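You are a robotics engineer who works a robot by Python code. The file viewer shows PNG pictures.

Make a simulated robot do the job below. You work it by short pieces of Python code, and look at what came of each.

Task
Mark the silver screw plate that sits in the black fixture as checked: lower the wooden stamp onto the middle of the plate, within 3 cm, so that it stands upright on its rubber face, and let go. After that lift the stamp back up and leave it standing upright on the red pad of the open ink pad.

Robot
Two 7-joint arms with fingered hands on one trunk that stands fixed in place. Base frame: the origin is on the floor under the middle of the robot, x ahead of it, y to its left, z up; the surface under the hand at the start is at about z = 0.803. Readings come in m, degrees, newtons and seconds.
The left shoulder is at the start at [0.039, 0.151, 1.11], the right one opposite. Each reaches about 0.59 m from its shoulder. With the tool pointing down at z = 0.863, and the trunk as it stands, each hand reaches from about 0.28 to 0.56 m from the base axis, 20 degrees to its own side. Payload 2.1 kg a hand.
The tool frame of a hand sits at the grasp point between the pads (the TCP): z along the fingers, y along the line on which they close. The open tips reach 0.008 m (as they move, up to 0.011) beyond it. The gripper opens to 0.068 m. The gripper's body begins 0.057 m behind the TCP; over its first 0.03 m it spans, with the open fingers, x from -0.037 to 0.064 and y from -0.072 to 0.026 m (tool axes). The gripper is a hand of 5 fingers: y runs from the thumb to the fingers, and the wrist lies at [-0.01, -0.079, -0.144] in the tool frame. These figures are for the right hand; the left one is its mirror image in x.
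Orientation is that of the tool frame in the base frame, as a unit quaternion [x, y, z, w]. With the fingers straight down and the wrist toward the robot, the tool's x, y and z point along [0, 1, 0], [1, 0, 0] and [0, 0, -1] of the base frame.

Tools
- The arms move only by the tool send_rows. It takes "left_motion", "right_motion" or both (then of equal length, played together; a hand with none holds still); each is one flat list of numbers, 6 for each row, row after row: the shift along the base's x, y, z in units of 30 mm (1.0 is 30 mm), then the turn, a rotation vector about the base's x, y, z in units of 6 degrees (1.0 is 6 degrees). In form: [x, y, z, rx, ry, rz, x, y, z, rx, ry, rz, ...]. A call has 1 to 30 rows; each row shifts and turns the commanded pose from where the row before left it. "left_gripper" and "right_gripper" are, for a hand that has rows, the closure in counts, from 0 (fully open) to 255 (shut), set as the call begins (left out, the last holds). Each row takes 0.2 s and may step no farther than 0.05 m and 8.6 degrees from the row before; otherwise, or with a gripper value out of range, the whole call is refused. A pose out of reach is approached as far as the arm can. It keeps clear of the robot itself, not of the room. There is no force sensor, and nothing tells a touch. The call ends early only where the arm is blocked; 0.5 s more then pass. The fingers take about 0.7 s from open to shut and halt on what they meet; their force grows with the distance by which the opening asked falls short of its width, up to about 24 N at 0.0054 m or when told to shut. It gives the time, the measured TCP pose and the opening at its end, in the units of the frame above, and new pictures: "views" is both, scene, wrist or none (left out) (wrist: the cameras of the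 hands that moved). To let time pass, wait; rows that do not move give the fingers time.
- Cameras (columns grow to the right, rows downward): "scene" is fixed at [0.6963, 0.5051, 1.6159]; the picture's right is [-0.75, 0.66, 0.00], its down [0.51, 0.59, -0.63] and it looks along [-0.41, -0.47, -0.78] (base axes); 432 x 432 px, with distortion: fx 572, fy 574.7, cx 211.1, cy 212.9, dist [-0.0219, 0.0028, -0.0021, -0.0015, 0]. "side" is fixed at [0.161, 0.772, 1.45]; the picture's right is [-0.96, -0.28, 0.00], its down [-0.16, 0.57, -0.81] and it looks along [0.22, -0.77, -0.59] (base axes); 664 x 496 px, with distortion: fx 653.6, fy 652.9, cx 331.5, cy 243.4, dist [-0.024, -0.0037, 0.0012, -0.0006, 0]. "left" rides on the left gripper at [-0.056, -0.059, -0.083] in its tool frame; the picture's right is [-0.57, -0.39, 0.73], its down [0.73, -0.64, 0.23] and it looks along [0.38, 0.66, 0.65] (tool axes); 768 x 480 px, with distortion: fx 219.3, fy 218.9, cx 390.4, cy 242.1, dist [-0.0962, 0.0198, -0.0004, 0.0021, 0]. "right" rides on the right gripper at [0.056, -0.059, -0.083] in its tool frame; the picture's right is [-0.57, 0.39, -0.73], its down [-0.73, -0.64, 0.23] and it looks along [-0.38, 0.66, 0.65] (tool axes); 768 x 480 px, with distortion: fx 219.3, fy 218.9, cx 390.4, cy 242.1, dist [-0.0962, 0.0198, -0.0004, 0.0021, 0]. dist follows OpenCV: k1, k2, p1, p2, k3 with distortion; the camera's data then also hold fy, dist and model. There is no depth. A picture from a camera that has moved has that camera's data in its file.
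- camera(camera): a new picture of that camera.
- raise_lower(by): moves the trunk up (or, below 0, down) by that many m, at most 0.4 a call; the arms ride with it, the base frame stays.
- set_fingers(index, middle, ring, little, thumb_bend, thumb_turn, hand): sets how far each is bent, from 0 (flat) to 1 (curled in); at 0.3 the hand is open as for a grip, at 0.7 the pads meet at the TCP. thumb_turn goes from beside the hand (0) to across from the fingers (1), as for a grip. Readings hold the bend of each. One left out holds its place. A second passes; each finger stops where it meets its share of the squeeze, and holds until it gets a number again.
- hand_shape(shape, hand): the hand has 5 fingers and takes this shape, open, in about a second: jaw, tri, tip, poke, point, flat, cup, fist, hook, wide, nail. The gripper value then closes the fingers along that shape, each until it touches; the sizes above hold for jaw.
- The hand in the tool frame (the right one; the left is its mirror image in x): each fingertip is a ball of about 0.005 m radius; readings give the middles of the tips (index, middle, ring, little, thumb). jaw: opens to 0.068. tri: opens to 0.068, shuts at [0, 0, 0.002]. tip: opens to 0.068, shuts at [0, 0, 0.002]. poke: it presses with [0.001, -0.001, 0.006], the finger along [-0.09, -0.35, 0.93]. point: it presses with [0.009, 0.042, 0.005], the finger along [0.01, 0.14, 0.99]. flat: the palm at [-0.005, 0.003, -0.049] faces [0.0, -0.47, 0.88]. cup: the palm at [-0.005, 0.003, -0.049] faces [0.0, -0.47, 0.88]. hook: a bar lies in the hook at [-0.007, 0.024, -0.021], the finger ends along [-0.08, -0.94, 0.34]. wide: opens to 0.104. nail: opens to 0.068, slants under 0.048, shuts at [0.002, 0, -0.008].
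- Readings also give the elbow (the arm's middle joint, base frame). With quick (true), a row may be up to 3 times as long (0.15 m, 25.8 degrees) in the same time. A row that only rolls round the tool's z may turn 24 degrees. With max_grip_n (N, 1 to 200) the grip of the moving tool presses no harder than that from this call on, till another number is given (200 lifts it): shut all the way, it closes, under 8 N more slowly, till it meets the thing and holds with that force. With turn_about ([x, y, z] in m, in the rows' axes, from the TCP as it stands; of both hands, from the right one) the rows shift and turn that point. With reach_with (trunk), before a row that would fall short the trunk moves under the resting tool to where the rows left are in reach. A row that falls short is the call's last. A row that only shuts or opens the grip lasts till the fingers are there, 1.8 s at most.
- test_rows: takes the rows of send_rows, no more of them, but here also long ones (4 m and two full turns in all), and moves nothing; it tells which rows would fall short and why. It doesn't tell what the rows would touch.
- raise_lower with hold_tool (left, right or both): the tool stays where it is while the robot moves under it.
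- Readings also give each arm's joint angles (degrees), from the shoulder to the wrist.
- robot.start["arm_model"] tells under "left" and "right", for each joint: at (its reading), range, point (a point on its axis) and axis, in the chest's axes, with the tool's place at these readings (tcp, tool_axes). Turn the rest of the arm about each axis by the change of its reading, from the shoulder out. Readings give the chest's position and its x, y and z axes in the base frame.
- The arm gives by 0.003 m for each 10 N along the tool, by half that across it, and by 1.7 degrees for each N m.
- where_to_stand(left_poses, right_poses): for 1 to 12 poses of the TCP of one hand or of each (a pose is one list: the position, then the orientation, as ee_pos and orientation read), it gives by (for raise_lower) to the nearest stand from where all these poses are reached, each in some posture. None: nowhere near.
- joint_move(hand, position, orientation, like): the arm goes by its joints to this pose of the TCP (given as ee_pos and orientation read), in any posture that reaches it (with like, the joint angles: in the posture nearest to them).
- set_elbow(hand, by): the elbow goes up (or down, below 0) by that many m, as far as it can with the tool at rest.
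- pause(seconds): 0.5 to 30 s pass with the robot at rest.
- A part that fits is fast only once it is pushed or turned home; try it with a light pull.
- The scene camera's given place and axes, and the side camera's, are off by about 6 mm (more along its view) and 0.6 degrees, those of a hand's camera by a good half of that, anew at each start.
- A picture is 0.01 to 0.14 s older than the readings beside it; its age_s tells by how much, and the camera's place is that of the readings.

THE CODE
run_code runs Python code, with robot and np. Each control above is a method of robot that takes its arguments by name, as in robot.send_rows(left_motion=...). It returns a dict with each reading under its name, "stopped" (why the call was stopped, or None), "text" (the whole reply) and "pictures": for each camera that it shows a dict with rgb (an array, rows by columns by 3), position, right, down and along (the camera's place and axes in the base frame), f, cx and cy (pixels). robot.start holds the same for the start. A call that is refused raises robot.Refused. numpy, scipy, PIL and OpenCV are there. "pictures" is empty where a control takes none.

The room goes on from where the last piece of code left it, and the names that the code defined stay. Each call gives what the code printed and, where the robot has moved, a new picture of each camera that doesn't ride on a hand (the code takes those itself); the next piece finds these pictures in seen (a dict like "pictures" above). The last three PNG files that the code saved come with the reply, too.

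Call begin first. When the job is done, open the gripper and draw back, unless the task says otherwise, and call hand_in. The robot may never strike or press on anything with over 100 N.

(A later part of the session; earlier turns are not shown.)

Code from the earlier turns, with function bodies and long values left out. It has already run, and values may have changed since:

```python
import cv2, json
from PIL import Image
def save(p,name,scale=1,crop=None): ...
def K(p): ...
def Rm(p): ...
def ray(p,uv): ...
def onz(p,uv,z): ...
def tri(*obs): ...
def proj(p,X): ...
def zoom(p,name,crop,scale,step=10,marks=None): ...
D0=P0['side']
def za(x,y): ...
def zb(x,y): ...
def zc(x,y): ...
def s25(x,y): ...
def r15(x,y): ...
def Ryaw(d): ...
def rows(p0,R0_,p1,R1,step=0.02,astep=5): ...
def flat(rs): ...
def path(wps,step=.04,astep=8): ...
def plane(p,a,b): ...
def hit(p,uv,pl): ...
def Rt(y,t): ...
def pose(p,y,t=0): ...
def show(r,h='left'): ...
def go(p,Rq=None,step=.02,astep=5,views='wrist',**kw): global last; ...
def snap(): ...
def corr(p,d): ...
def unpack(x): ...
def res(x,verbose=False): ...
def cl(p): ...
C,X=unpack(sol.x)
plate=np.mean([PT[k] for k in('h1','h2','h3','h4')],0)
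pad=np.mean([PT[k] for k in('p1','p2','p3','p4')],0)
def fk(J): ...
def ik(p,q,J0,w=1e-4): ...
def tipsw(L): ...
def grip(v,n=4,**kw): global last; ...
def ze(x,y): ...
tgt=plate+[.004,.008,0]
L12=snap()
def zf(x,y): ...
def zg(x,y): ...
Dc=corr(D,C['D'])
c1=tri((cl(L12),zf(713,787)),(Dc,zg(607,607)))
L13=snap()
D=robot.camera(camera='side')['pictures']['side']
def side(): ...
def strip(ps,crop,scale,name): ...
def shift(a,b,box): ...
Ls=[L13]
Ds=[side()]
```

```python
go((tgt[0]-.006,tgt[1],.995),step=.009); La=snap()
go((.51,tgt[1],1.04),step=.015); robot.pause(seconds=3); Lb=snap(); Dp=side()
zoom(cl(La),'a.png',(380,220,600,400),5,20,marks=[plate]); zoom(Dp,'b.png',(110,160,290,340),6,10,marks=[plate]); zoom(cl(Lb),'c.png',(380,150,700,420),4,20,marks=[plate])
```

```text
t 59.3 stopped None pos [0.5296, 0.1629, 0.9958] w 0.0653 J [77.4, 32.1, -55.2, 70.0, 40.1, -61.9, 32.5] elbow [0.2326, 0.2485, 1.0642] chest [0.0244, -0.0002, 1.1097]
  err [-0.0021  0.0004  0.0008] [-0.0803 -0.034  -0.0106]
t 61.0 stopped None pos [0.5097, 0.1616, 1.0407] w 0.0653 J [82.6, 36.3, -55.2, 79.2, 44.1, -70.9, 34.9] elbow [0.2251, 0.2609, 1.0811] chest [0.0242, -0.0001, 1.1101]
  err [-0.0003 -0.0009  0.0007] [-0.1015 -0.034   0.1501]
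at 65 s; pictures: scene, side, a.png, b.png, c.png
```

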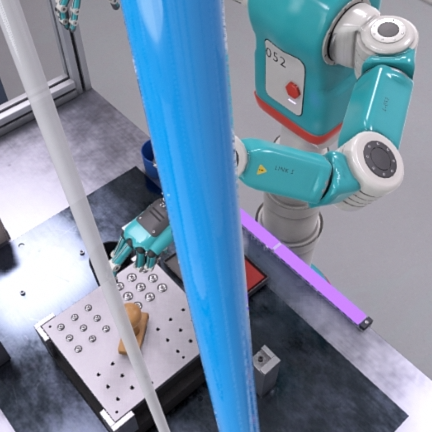

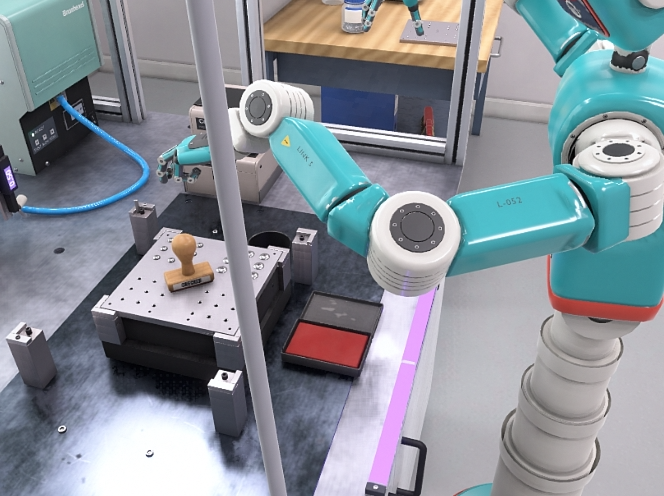

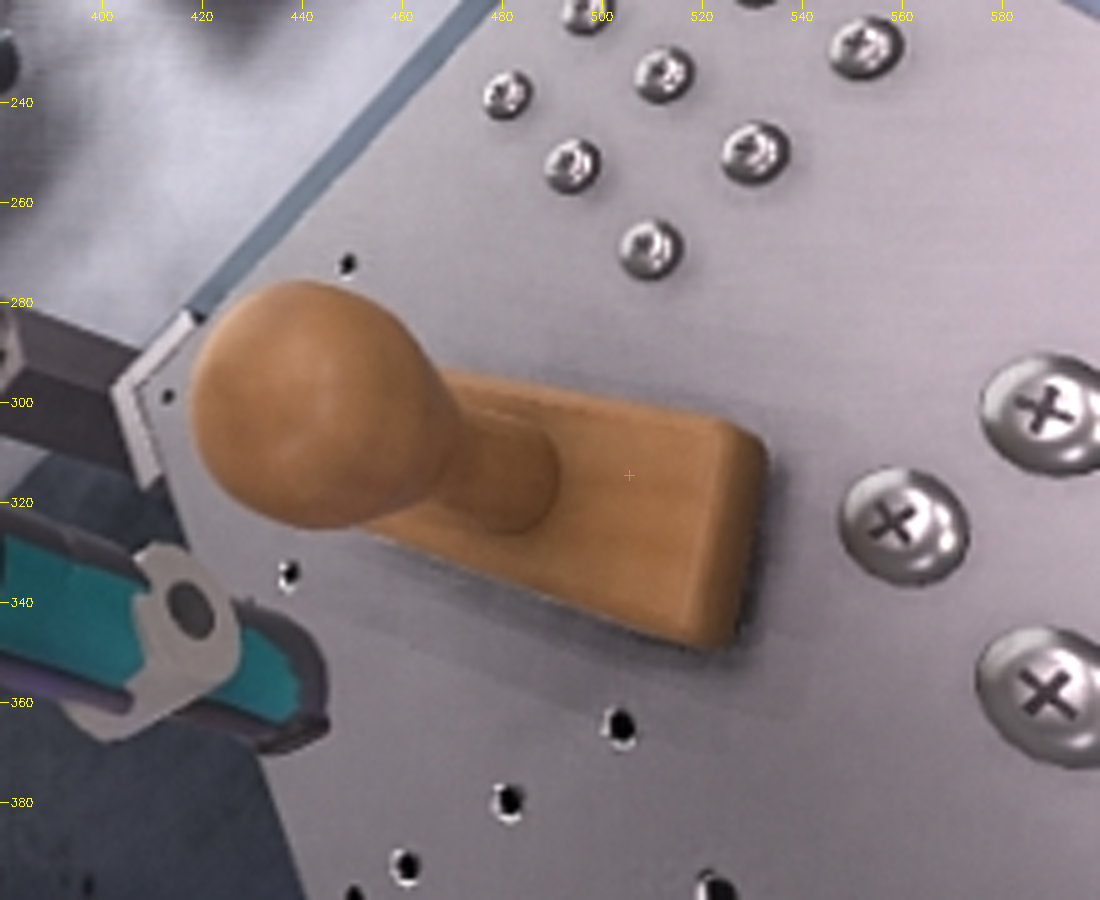

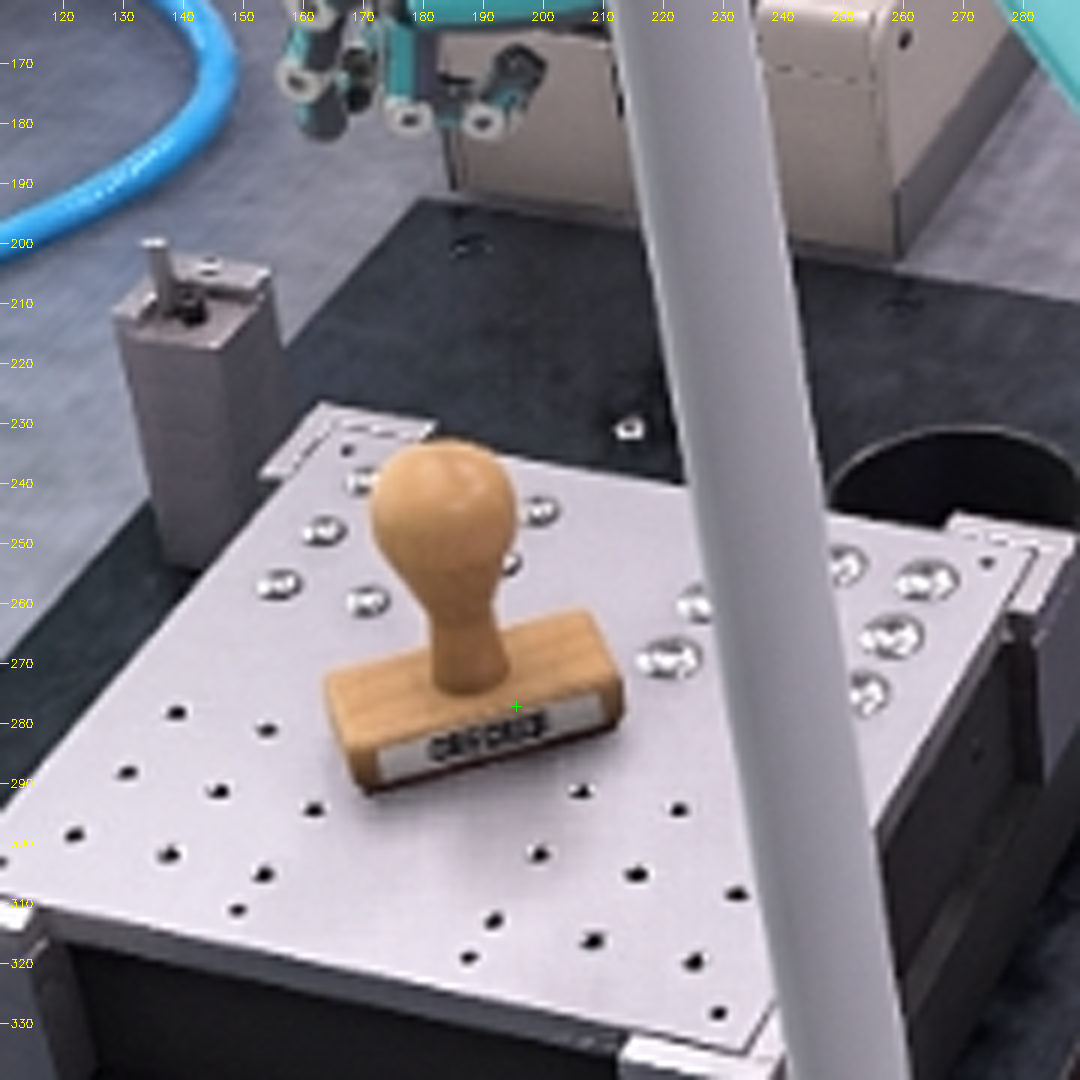

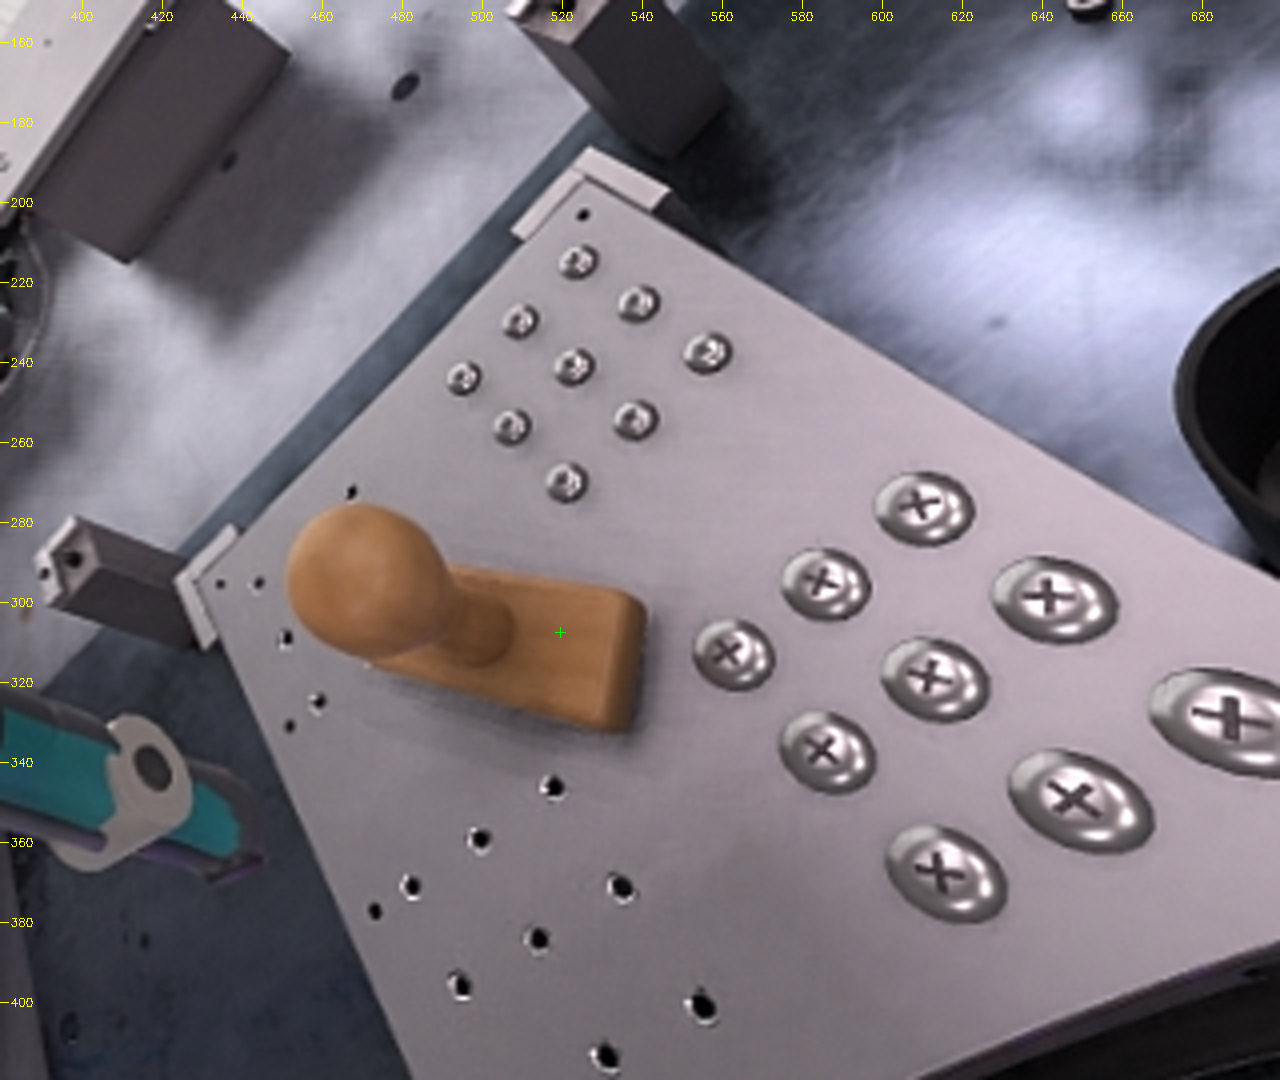

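```python
b2,e=tri((cl(La),(380+320/5-.5,220+404/5-.5)),(Dp,zg(444,510)),(cl(Lb),(380+368/4-.5,150+580/4-.5)));print(b2,e,'offset',b2-plate)
e1=onz(Dp,zg(368,794),.8906);e2=onz(Dp,zg(617,724),.8906);ang=np.degrees(np.arctan2(*(e1-e2)[[1,0]]));print(e1,e2,'long axis',ang)
g=np.array([b2[0],b2[1],.9525])
go(g+[-.006,0,.045],step=.015); go(g,step=.007)
grip(60,n=2);grip(255,n=6,max_grip_n=7); Lg=snap()
go(g+[0,0,.015],step=.004); Lh=snap(); print('in hand',shift(Lg,Lh,(440,295,505,330)))
strip([Lg,Lh],(340,220,560,380),3.2,'a.png');strip([side()],(140,195,240,305),7,'b.png')
```

```text
[0.5373 0.164  0.951 ] [0.0012, 0.0007, 0.0006] offset [0.0036 0.0095 0.0605]
[0.5517 0.1914 0.8906] [0.5091 0.1541 0.8906] long axis 41.199640701821544
t 65.7 stopped None pos [0.5312, 0.1654, 0.9964] w 0.0653 J [78.4, 32.5, -56.3, 69.5, 41.3, -61.5, 32.3] elbow [0.2293, 0.2494, 1.0693] chest [0.0245, -0.0002, 1.11]
  err [-0.0001  0.0014 -0.0011] [-0.0909  0.1372  0.0697]
t 67.5 stopped None pos [0.5368, 0.1639, 0.9524] w 0.0653 J [73.2, 30.5, -57.1, 65.0, 37.8, -54.1, 33.0] elbow [0.2304, 0.242, 1.0471] chest [0.0245, -0.0002, 1.1101]
  err [-0.0005 -0.0001 -0.0001] [-0.1015 -0.034   0.1501]
t 68.6 stopped None pos [0.5368, 0.1638, 0.9527] w 0.0522 J [73.2, 30.5, -57.1, 65.0, 37.9, -54.2, 33.0] elbow [0.2304, 0.242, 1.0471] chest [0.0245, -0.0002, 1.1101]
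  err [-0.0005 -0.0002  0.0002] [-0.1015 -0.034   0.1501]
  tips [[-0.0061, 0.0308, 0.0027], [0.0052, 0.0309, 0.002], [0.017, -0.0045, -0.0365], [0.0243, -0.0053, -0.0411], [-0.0007, -0.0311, 0.0026]] [0.39, 0.39, 0.95, 0.96, 0.39, 0.99]
t 71.1 stopped None pos [0.5369, 0.1639, 0.9525] w 0.0241 J [73.2, 30.5, -57.1, 65.0, 37.9, -54.1, 33.0] elbow [0.2304, 0.242, 1.0471] chest [0.0245, -0.0002, 1.11]
  err [-0.0004 -0.0001  0.    ] [-0.1015 -0.034   0.1501]
  tips [[-0.0067, 0.0148, 0.003], [0.0066, 0.0162, 0.0018], [0.0165, -0.004, -0.0404], [0.0244, -0.0036, -0.0449], [0.0, -0.0201, 0.0015]] [0.58, 0.57, 1.0, 1.0, 0.54, 1.0]
t 72.7 stopped None pos [0.5372, 0.1649, 0.9669] w 0.0232 J [75.0, 30.8, -56.5, 65.6, 39.1, -56.3, 32.0] elbow [0.2291, 0.2425, 1.0529] chest [0.0245, -0.0002, 1.1101]
  err [-0.0001  0.0009 -0.0006] [-0.0803 -0.034  -0.0106]
in hand [ 1.2175 -0.6297]
at 73 s; pictures: scene, side, a.png, b.png
```

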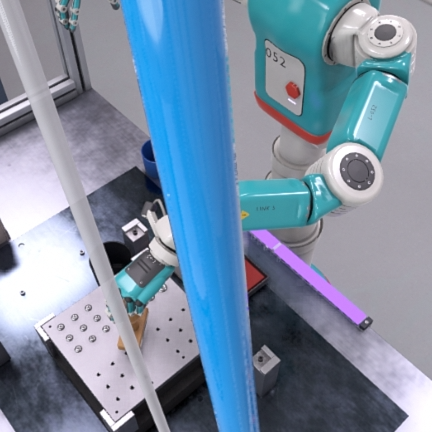

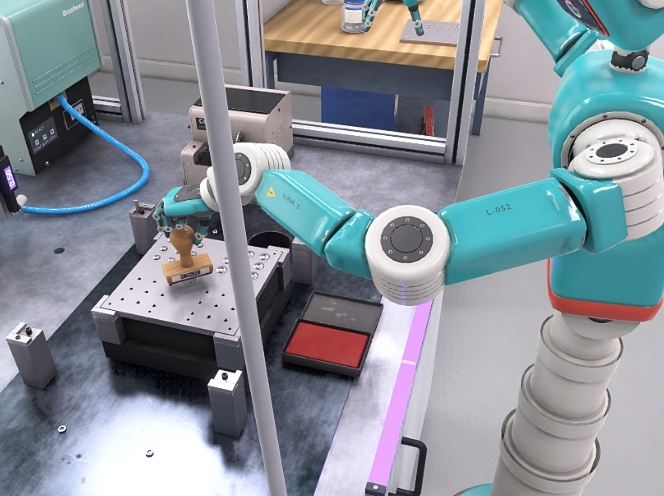

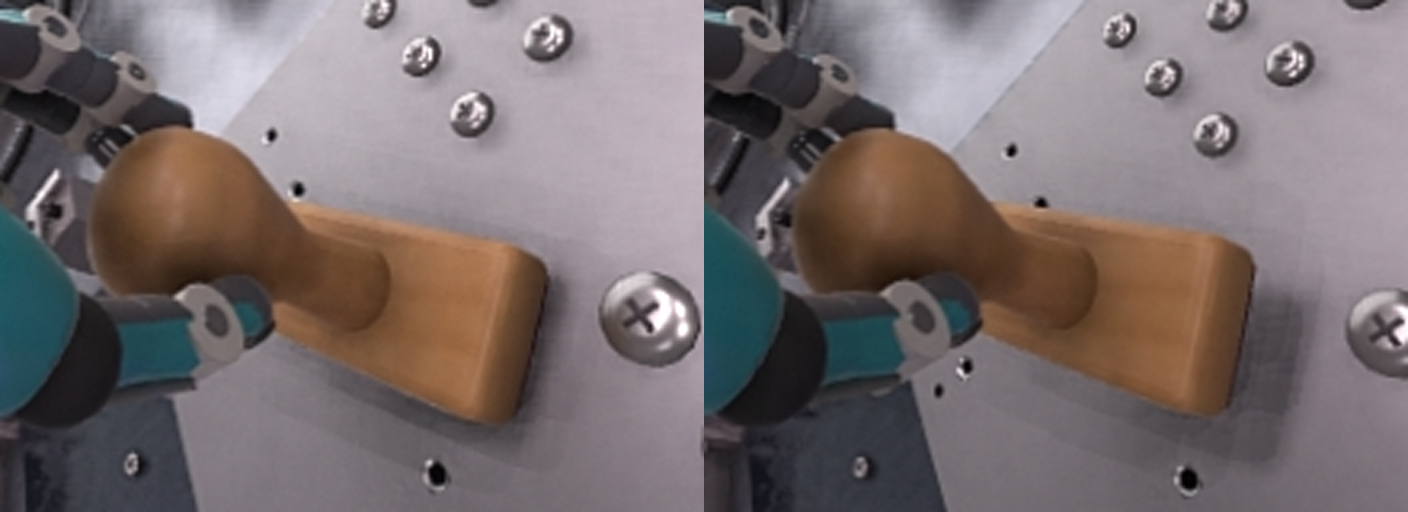

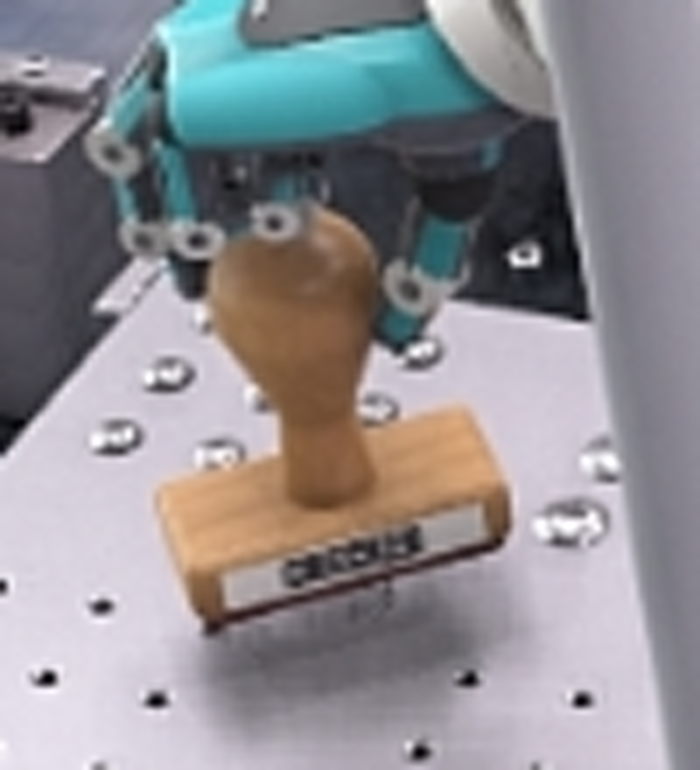

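```python
go((g[0]-.005,g[1],.995),step=.012)
go((.44,.16,.995),Rt(-20,15),step=.016,astep=3.5)
go((pad[0],pad[1],.985),Rt(-41,15),step=.016,astep=3.5); Li=snap(); print('in hand',shift(Lh,Li,(440,295,505,330)))
go((pad[0],pad[1],.905),step=.013); Lj=snap(); print('in hand',shift(Li,Lj,(440,295,505,330)))
Dj=side()
zoom(cl(Lj),'a.png',(300,120,660,420),3.5,20,marks=[pad]); zoom(Dj,'b.png',(250,220,410,390),6,10,marks=[pad])
```

```text
t 74.2 stopped None pos [0.5322, 0.1648, 0.9954] w 0.0228 J [77.8, 32.0, -55.3, 69.3, 40.5, -61.6, 31.9] elbow [0.2295, 0.2509, 1.0661] chest [0.0245, -0.0002, 1.1101]
  err [-0.0001  0.0008  0.0004] [-0.0803 -0.034  -0.0106]
t 75.7 stopped None pos [0.4388, 0.1599, 0.9965] w 0.0233 J [67.2, 55.5, -51.8, 104.7, 57.9, -59.3, 24.9] elbow [0.1739, 0.3197, 1.0614] chest [0.0234, 0.0002, 1.1121]
  err [-0.0012 -0.0001  0.0015] [-0.1172 -0.0762  0.1908]
t 77.5 stopped None pos [0.3464, 0.157, 0.9877] w 0.0233 J [56.2, 76.8, -48.2, 124.3, 82.0, -45.6, 4.2] elbow [0.1033, 0.358, 1.08] chest [0.0233, 0.0013, 1.111]
  err [-0.0014  0.001   0.0027] [-0.1815  0.0558 -0.0297]
in hand [0.3946 2.9257]
t 80.6 stopped None pos [0.3483, 0.1566, 0.9065] w 0.0233 J [43.7, 73.8, -54.8, 119.3, 69.8, -31.4, 2.5] elbow [0.1014, 0.3582, 1.055] chest [0.0236, 0.0012, 1.111]
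  err [0.0005 0.0006 0.0015] [-0.1815  0.0558 -0.0297]
in hand [-0.5009  1.6694]
at 81 s; pictures: scene, side, a.png, b.png
```

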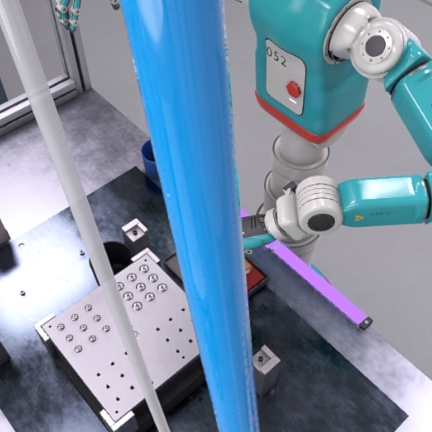

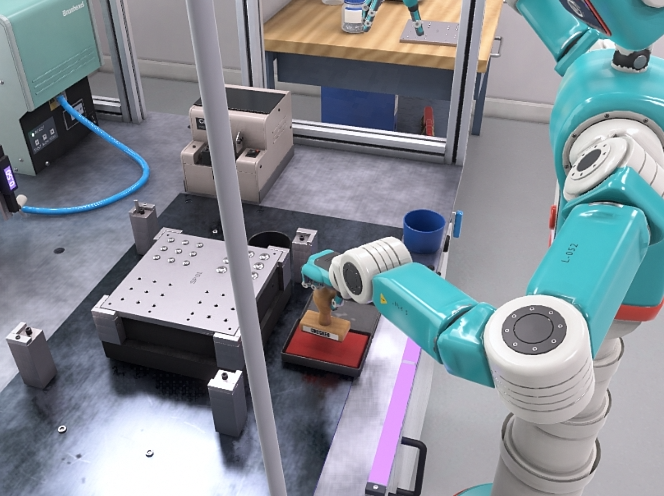

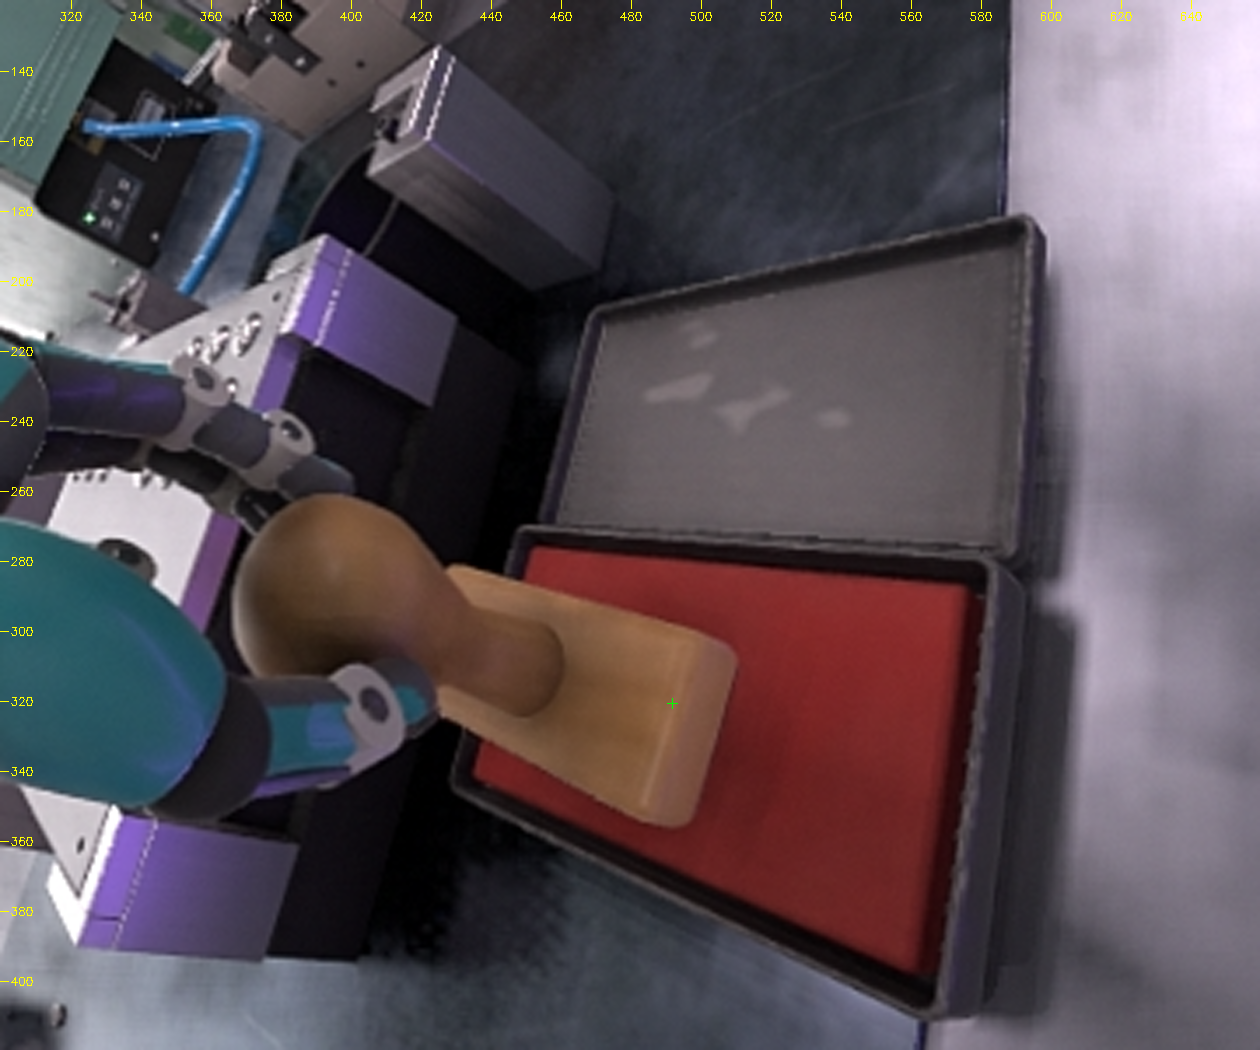

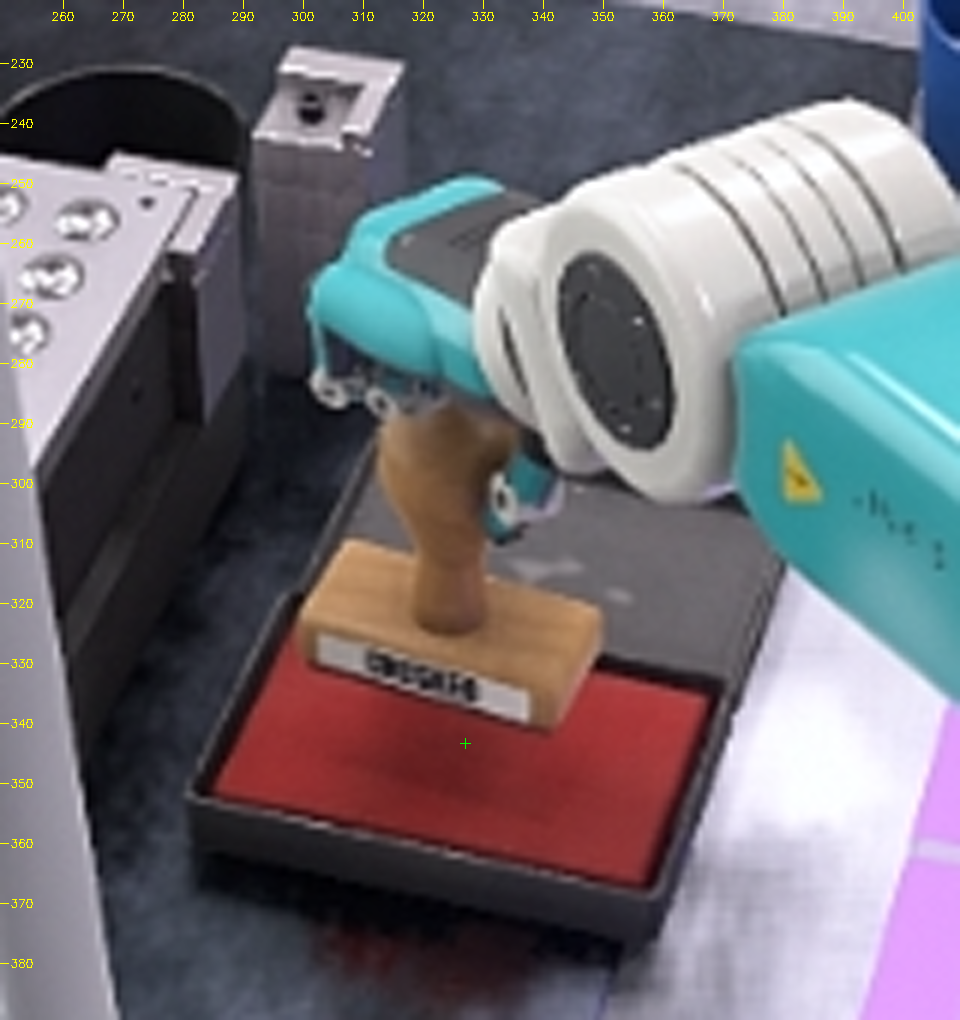

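```python
def zh(x,y): return (250+x/6-.5,220+y/6-.5)
print('corner low',tri((cl(Lj),zf(690,822)),(Dj,zh(553,731))),'top',tri((cl(Lj),zf(640,815)),(Dj,zh(553,683))),tri((cl(Lj),zf(692,630)),(Dj,zh(598,606))),tri((cl(Lj),zf(455,566)),(Dj,zh(348,540))))
print('pad corners',tri((cl(Lj),zf(917,968)),(Dj,zh(645,884))),tri((cl(Lj),zf(965,587)),(Dj,zh(711,697))),tri((cl(Lj),zf(474,778)),(Dj,zh(214,792))))
Ls=[Lj];Ds=[Dj]
for z in (.886,.882,.8795):
    go((pad[0],pad[1],z),Rt(-38,15),step=.004); Ls.append(snap()); Ds.append(side())
    print('in hand shift',shift(Ls[-2],Ls[-1],(440,300,500,335)),'side shift',shift(Ds[-2],Ds[-1],(305,332,342,350)))
strip(Ls[1:],(410,260,550,380),3.5,'a.png');strip(Ds[1:],(285,295,365,370),6,'b.png')
```

```text
corner low (array([0.3221, 0.1748, 0.8458]), [0.0002, 0.0002]) top (array([0.3219, 0.1752, 0.8601]), [0.0006, 0.0006]) (array([0.32  , 0.1466, 0.8584]), [0.0003, 0.0003]) (array([0.3793, 0.1411, 0.8579]), [0.0002, 0.0002])
pad corners (array([0.2983, 0.1858, 0.8165]), [0.0001, 0.0001]) (array([0.2983, 0.1253, 0.8164]), [0.0002, 0.0002]) (array([0.397 , 0.1865, 0.8177]), [0.0003, 0.0003])
t 82.4 stopped None pos [0.3472, 0.1556, 0.8887] w 0.0249 J [39.5, 72.1, -54.8, 118.9, 59.1, -29.6, 11.1] elbow [0.1003, 0.355, 1.0475] chest [0.0236, 0.0012, 1.111]
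  err [-0.0006 -0.0004  0.0027] [-0.0846 -0.0073  0.0365]
in hand shift [ 0.8567 -0.6162] side shift [3.8067 9.2164]
t 83.6 stopped None pos [0.3479, 0.1548, 0.8844] w 0.0247 J [39.1, 71.5, -55.0, 118.2, 58.4, -29.2, 11.0] elbow [0.0998, 0.3504, 1.047] chest [0.0236, 0.0012, 1.111]
  err [ 0.0001 -0.0012  0.0024] [-0.0323  0.1446  0.0296]
in hand shift [-0.4087  0.0571] side shift [-0.6676  1.9446]
t 84.7 stopped None pos [0.3477, 0.1561, 0.8809] w 0.0247 J [38.6, 71.4, -55.2, 117.8, 58.1, -28.6, 10.9] elbow [0.1031, 0.3529, 1.0442] chest [0.0236, 0.0012, 1.111]
  err [-0.0001  0.0001  0.0014] [-0.0846 -0.0073  0.0365]
in hand shift [-0.1733 -0.0685] side shift [0.144  1.6956]
at 85 s; pictures: scene, side, a.png, b.png
```

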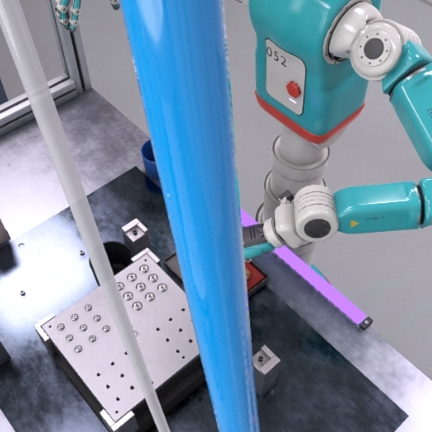

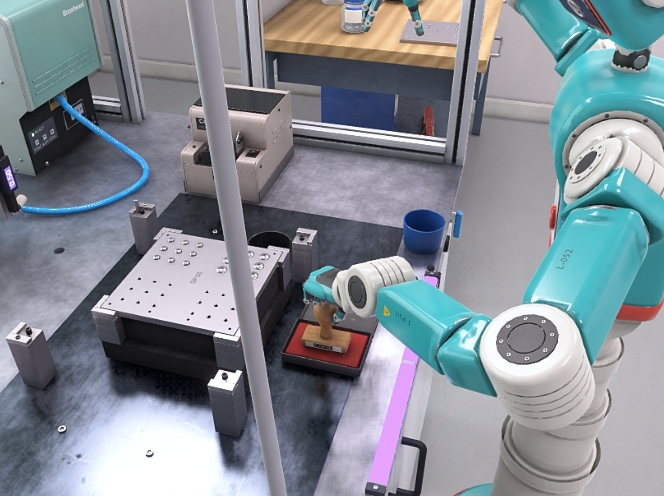

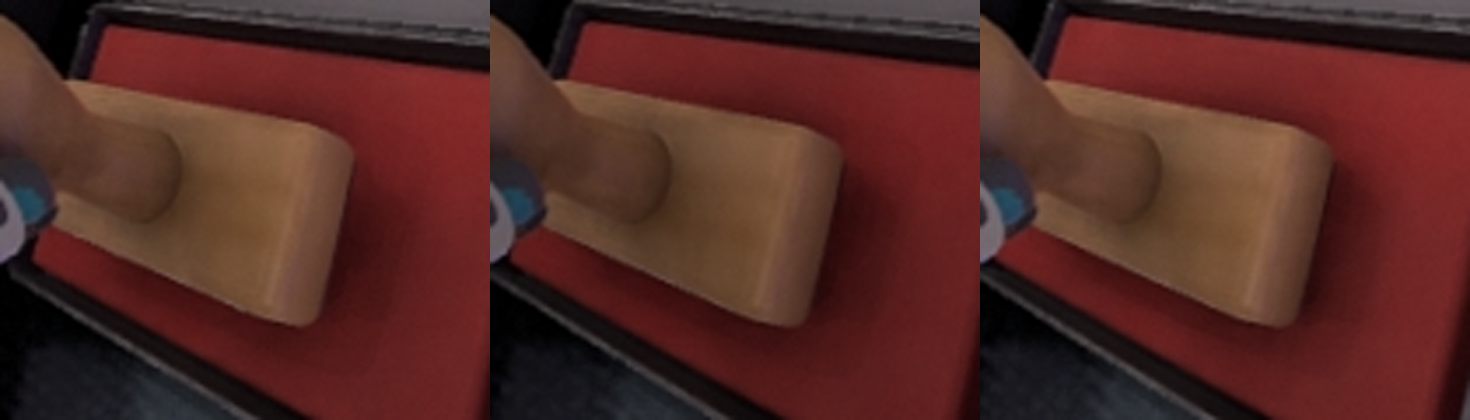

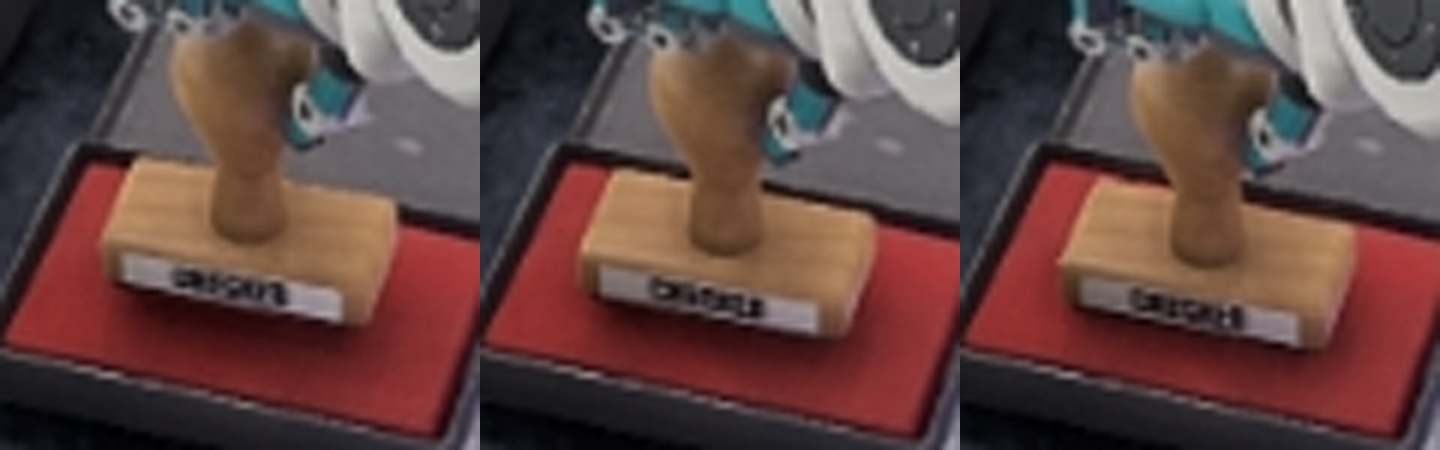

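```python
for z in (.878,.8765,.875):
    go((pad[0],pad[1],z),step=.002); Ls.append(snap()); Ds.append(side())
    a=shift(Ls[-2],Ls[-1],(440,300,500,335)); b=shift(Ds[-2],Ds[-1],(305,336,342,353))
    print('in hand shift',a,'side shift',b)
    if abs(b[1])<.25: break
strip(Ls[-3:],(410,260,550,380),3.5,'a.png');strip(Ds[-3:],(285,295,365,370),6,'b.png')
```

```text
t 85.8 stopped None pos [0.3463, 0.1559, 0.8812] w 0.0238 J [38.4, 71.4, -55.2, 117.8, 58.0, -28.3, 10.8] elbow [0.1022, 0.3501, 1.0433] chest [0.0234, 0.0011, 1.111]
  err [-0.0015 -0.0001  0.0032] [-0.0846 -0.0073  0.0365]
in hand shift [-1.3581  0.0786] side shift [-0.9905  0.4229]
t 86.8 stopped None pos [0.3476, 0.1552, 0.8794] w 0.0244 J [38.3, 71.1, -55.2, 117.7, 57.5, -28.5, 11.1] elbow [0.1023, 0.3499, 1.0441] chest [0.0232, 0.0012, 1.111]
  err [-0.0002 -0.0008  0.0029] [-0.0846 -0.0073  0.0365]
in hand shift [-1.0428  0.5025] side shift [ 0.0715 -0.1586]
at 87 s; pictures: scene, side, a.png, b.png
```

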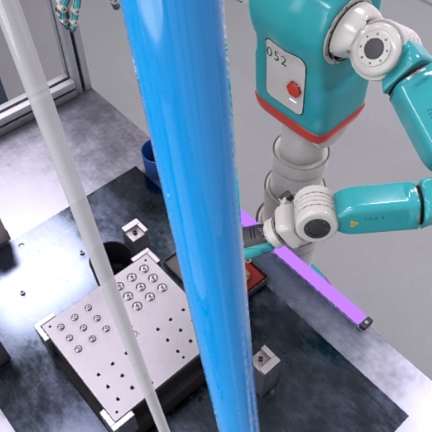

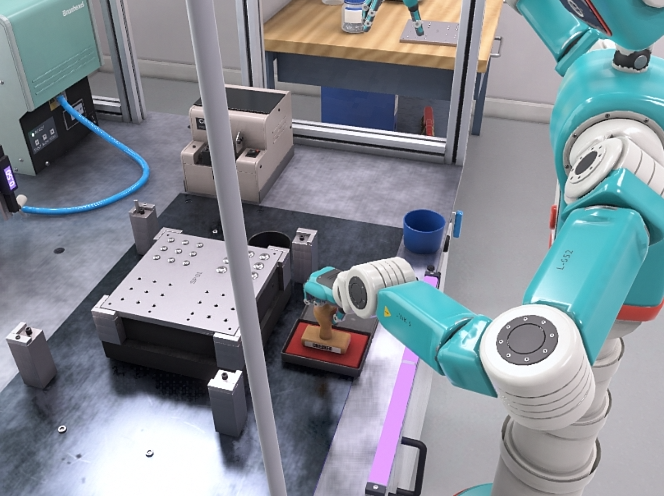

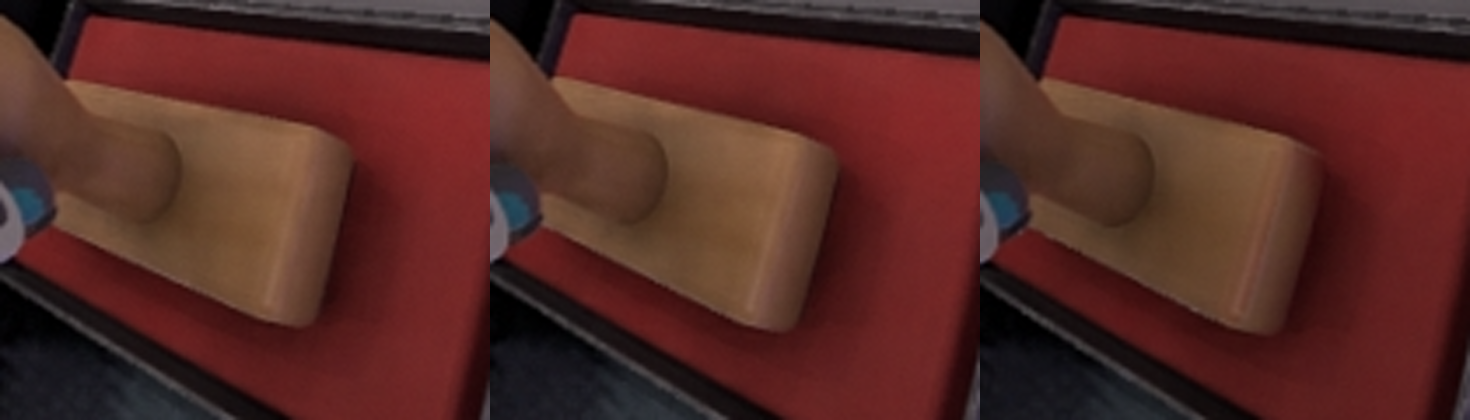

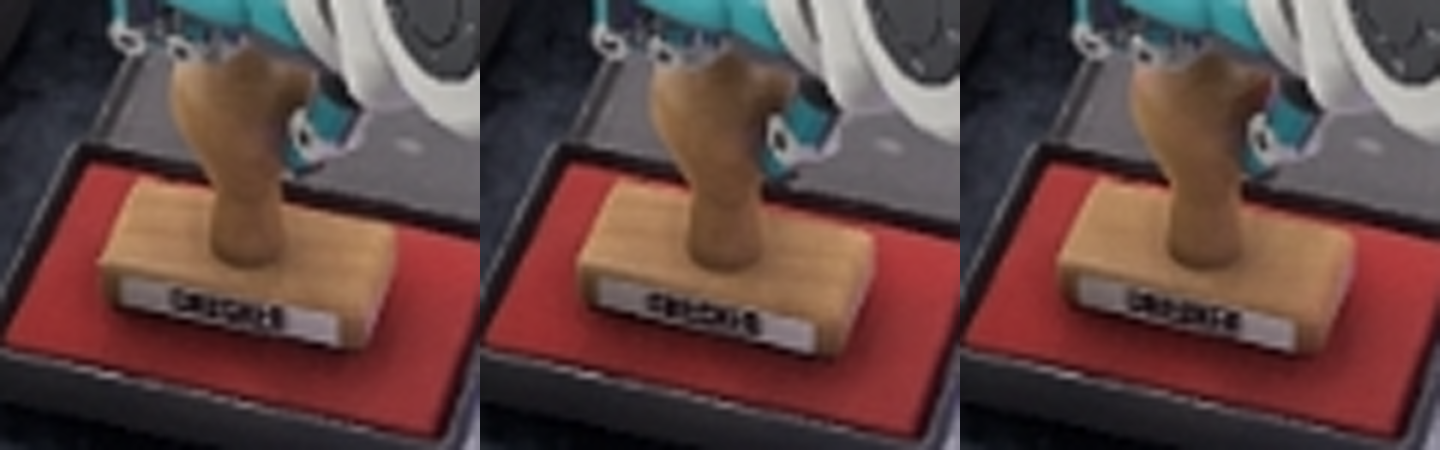

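```python
for v in (140,100,0):
    grip(v,n=3)
Ls.append(snap()); Ds.append(side())
print('side shift',shift(Ds[-2],Ds[-1],(305,336,342,353)))
strip(Ls[-2:],(340,220,560,380),3.2,'a.png');strip(Ds[-2:],(275,280,375,375),6,'b.png')
```

```text
t 88.8 stopped None pos [0.3466, 0.1539, 0.8779] w 0.0305 J [38.1, 70.9, -55.3, 117.5, 57.2, -28.4, 11.2] elbow [0.1006, 0.3517, 1.04] chest [0.0235, 0.0012, 1.111]
  err [-0.0012 -0.0021  0.0014] [-0.0846 -0.0073  0.0365]
  tips [[-0.0055, 0.0199, 0.0028], [0.0057, 0.0205, 0.0029], [0.0163, -0.0035, -0.0385], [0.0245, -0.0048, -0.0421], [0.0013, -0.021, 0.0029]] [0.53, 0.52, 0.97, 0.98, 0.52, 1.0]
t 89.7 stopped None pos [0.3466, 0.1538, 0.8779] w 0.0407 J [38.1, 70.9, -55.3, 117.5, 57.2, -28.4, 11.2] elbow [0.1006, 0.3517, 1.04] chest [0.0235, 0.0012, 1.111]
  err [-0.0012 -0.0022  0.0014] [-0.0846 -0.0073  0.0365]
  tips [[-0.0063, 0.025, 0.0028], [0.0051, 0.025, 0.0018], [0.0163, -0.0039, -0.0369], [0.0238, -0.0063, -0.0403], [-0.0001, -0.0256, 0.0019]] [0.46, 0.46, 0.95, 0.96, 0.46, 1.0]
t 95.3 stopped None pos [0.3466, 0.1538, 0.8779] w 0.0626 J [38.1, 70.9, -55.3, 117.5, 57.2, -28.4, 11.2] elbow [0.1006, 0.3517, 1.04] chest [0.0235, 0.0012, 1.111]
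  err [-0.0012 -0.0022  0.0014] [-0.0846 -0.0073  0.0365]
  tips [[-0.0061, 0.0387, 0.002], [0.005, 0.0373, 0.003], [0.0163, -0.0039, -0.0369], [0.0238, -0.0063, -0.0403], [-0.0001, -0.0391, 0.0008]] [0.31, 0.31, 0.95, 0.96, 0.35, 0.98]
side shift [-0.1195  0.0766]
at 96 s; pictures: scene, side, a.png, b.png
```

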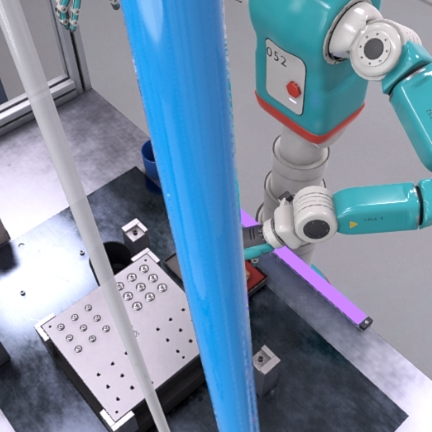

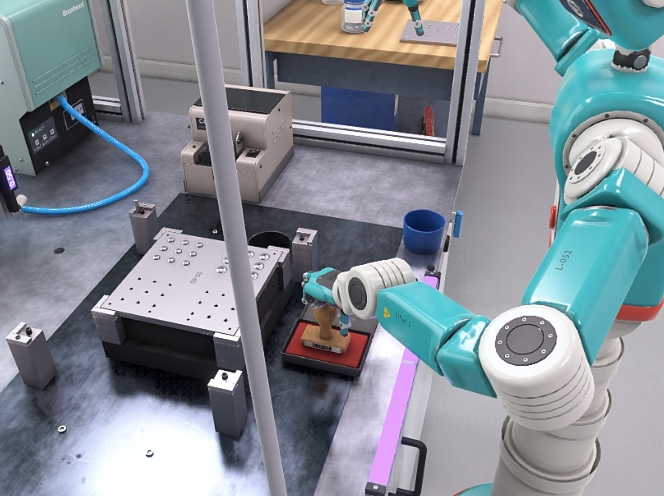

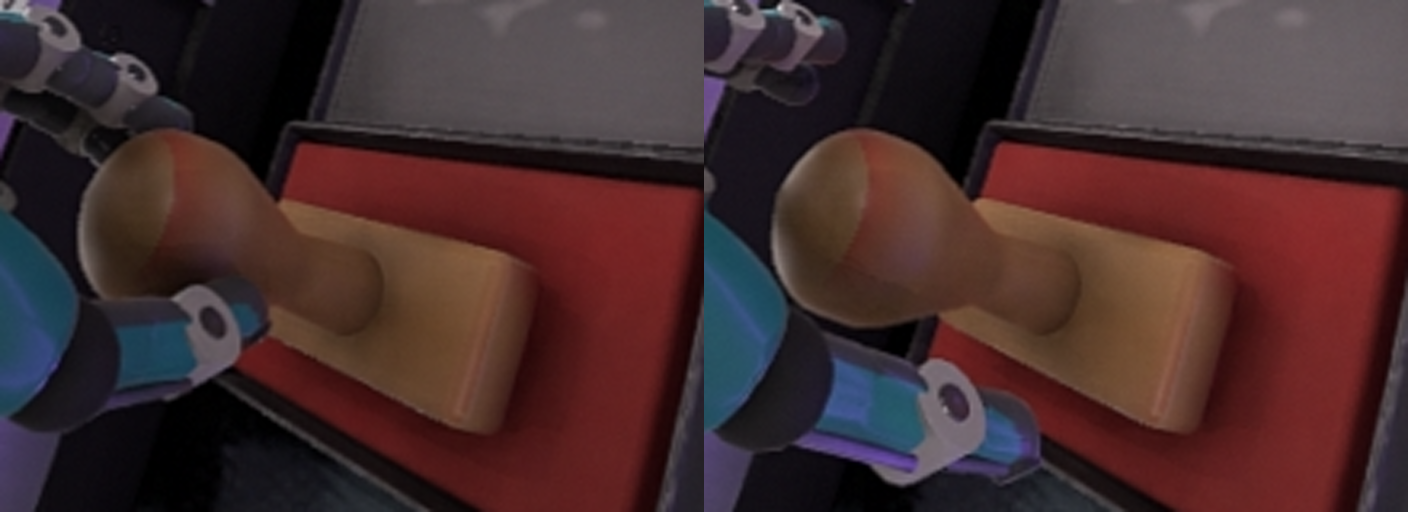

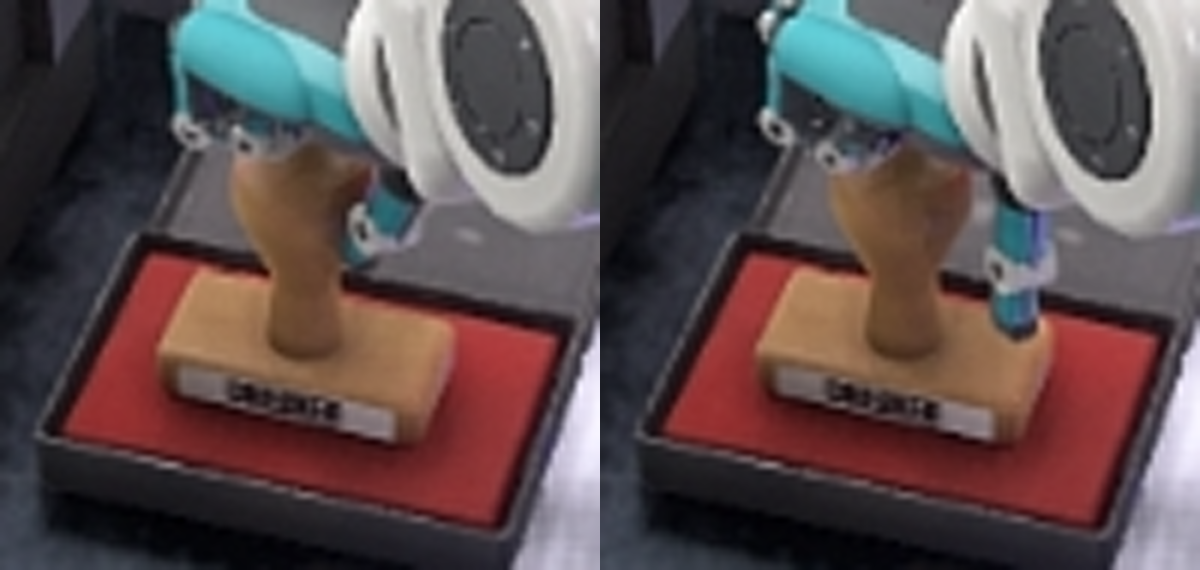

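```python
go((pad[0]-.002,pad[1],.93),step=.009); Lk=snap()
go((.35,.18,1.02),Rt(-25,15),step=.018); go((.32,.29,1.08),Rt(0,10),step=.02)
robot.pause(seconds=2); Lf=snap(); Df=side(); Sf=robot.camera(camera='scene')['pictures']['scene']
zoom(cl(Lk),'a.png',(340,170,660,430),3.5,20,marks=[pad])
strip([D0,Df],(0,150,470,496),1.7,'b.png'); zoom(Df,'c.png',(250,260,410,390),6,10)
print('plate shift',shift(D0,Df,(100,235,215,330)),'inkpad shift',shift(D0,Df,(345,295,390,380)))
```

```text
t 97.4 stopped None pos [0.3439, 0.1555, 0.9319] w 0.0626 J [44.7, 76.0, -51.0, 124.7, 65.8, -36.3, 12.1] elbow [0.0938, 0.3585, 1.0627] chest [0.0235, 0.0012, 1.111]
  err [-0.0019 -0.0005  0.0019] [-0.0323  0.1446  0.0296]
t 99.5 stopped None pos [0.3481, 0.179, 1.0203] w 0.0626 J [57.7, 79.3, -40.7, 129.3, 71.5, -56.0, 26.5] elbow [0.096, 0.364, 1.0881] chest [0.0235, 0.0012, 1.111]
  err [-0.0019 -0.001   0.0003] [0.0913 0.0812 0.0463]
t 101.3 stopped None pos [0.3181, 0.2897, 1.0834] w 0.0626 J [62.9, 97.5, -32.3, 121.6, 85.1, -68.1, 29.8] elbow [0.0382, 0.367, 1.1365] chest [0.023, 0.0015, 1.111]
  err [-0.0019 -0.0003  0.0034] [-0.0949  0.0149  0.1545]
plate shift [ 0.0012 -0.0004] inkpad shift [ 0.0832 -0.158 ]
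at 104 s; pictures: scene, side, a.png, b.png, c.png
```

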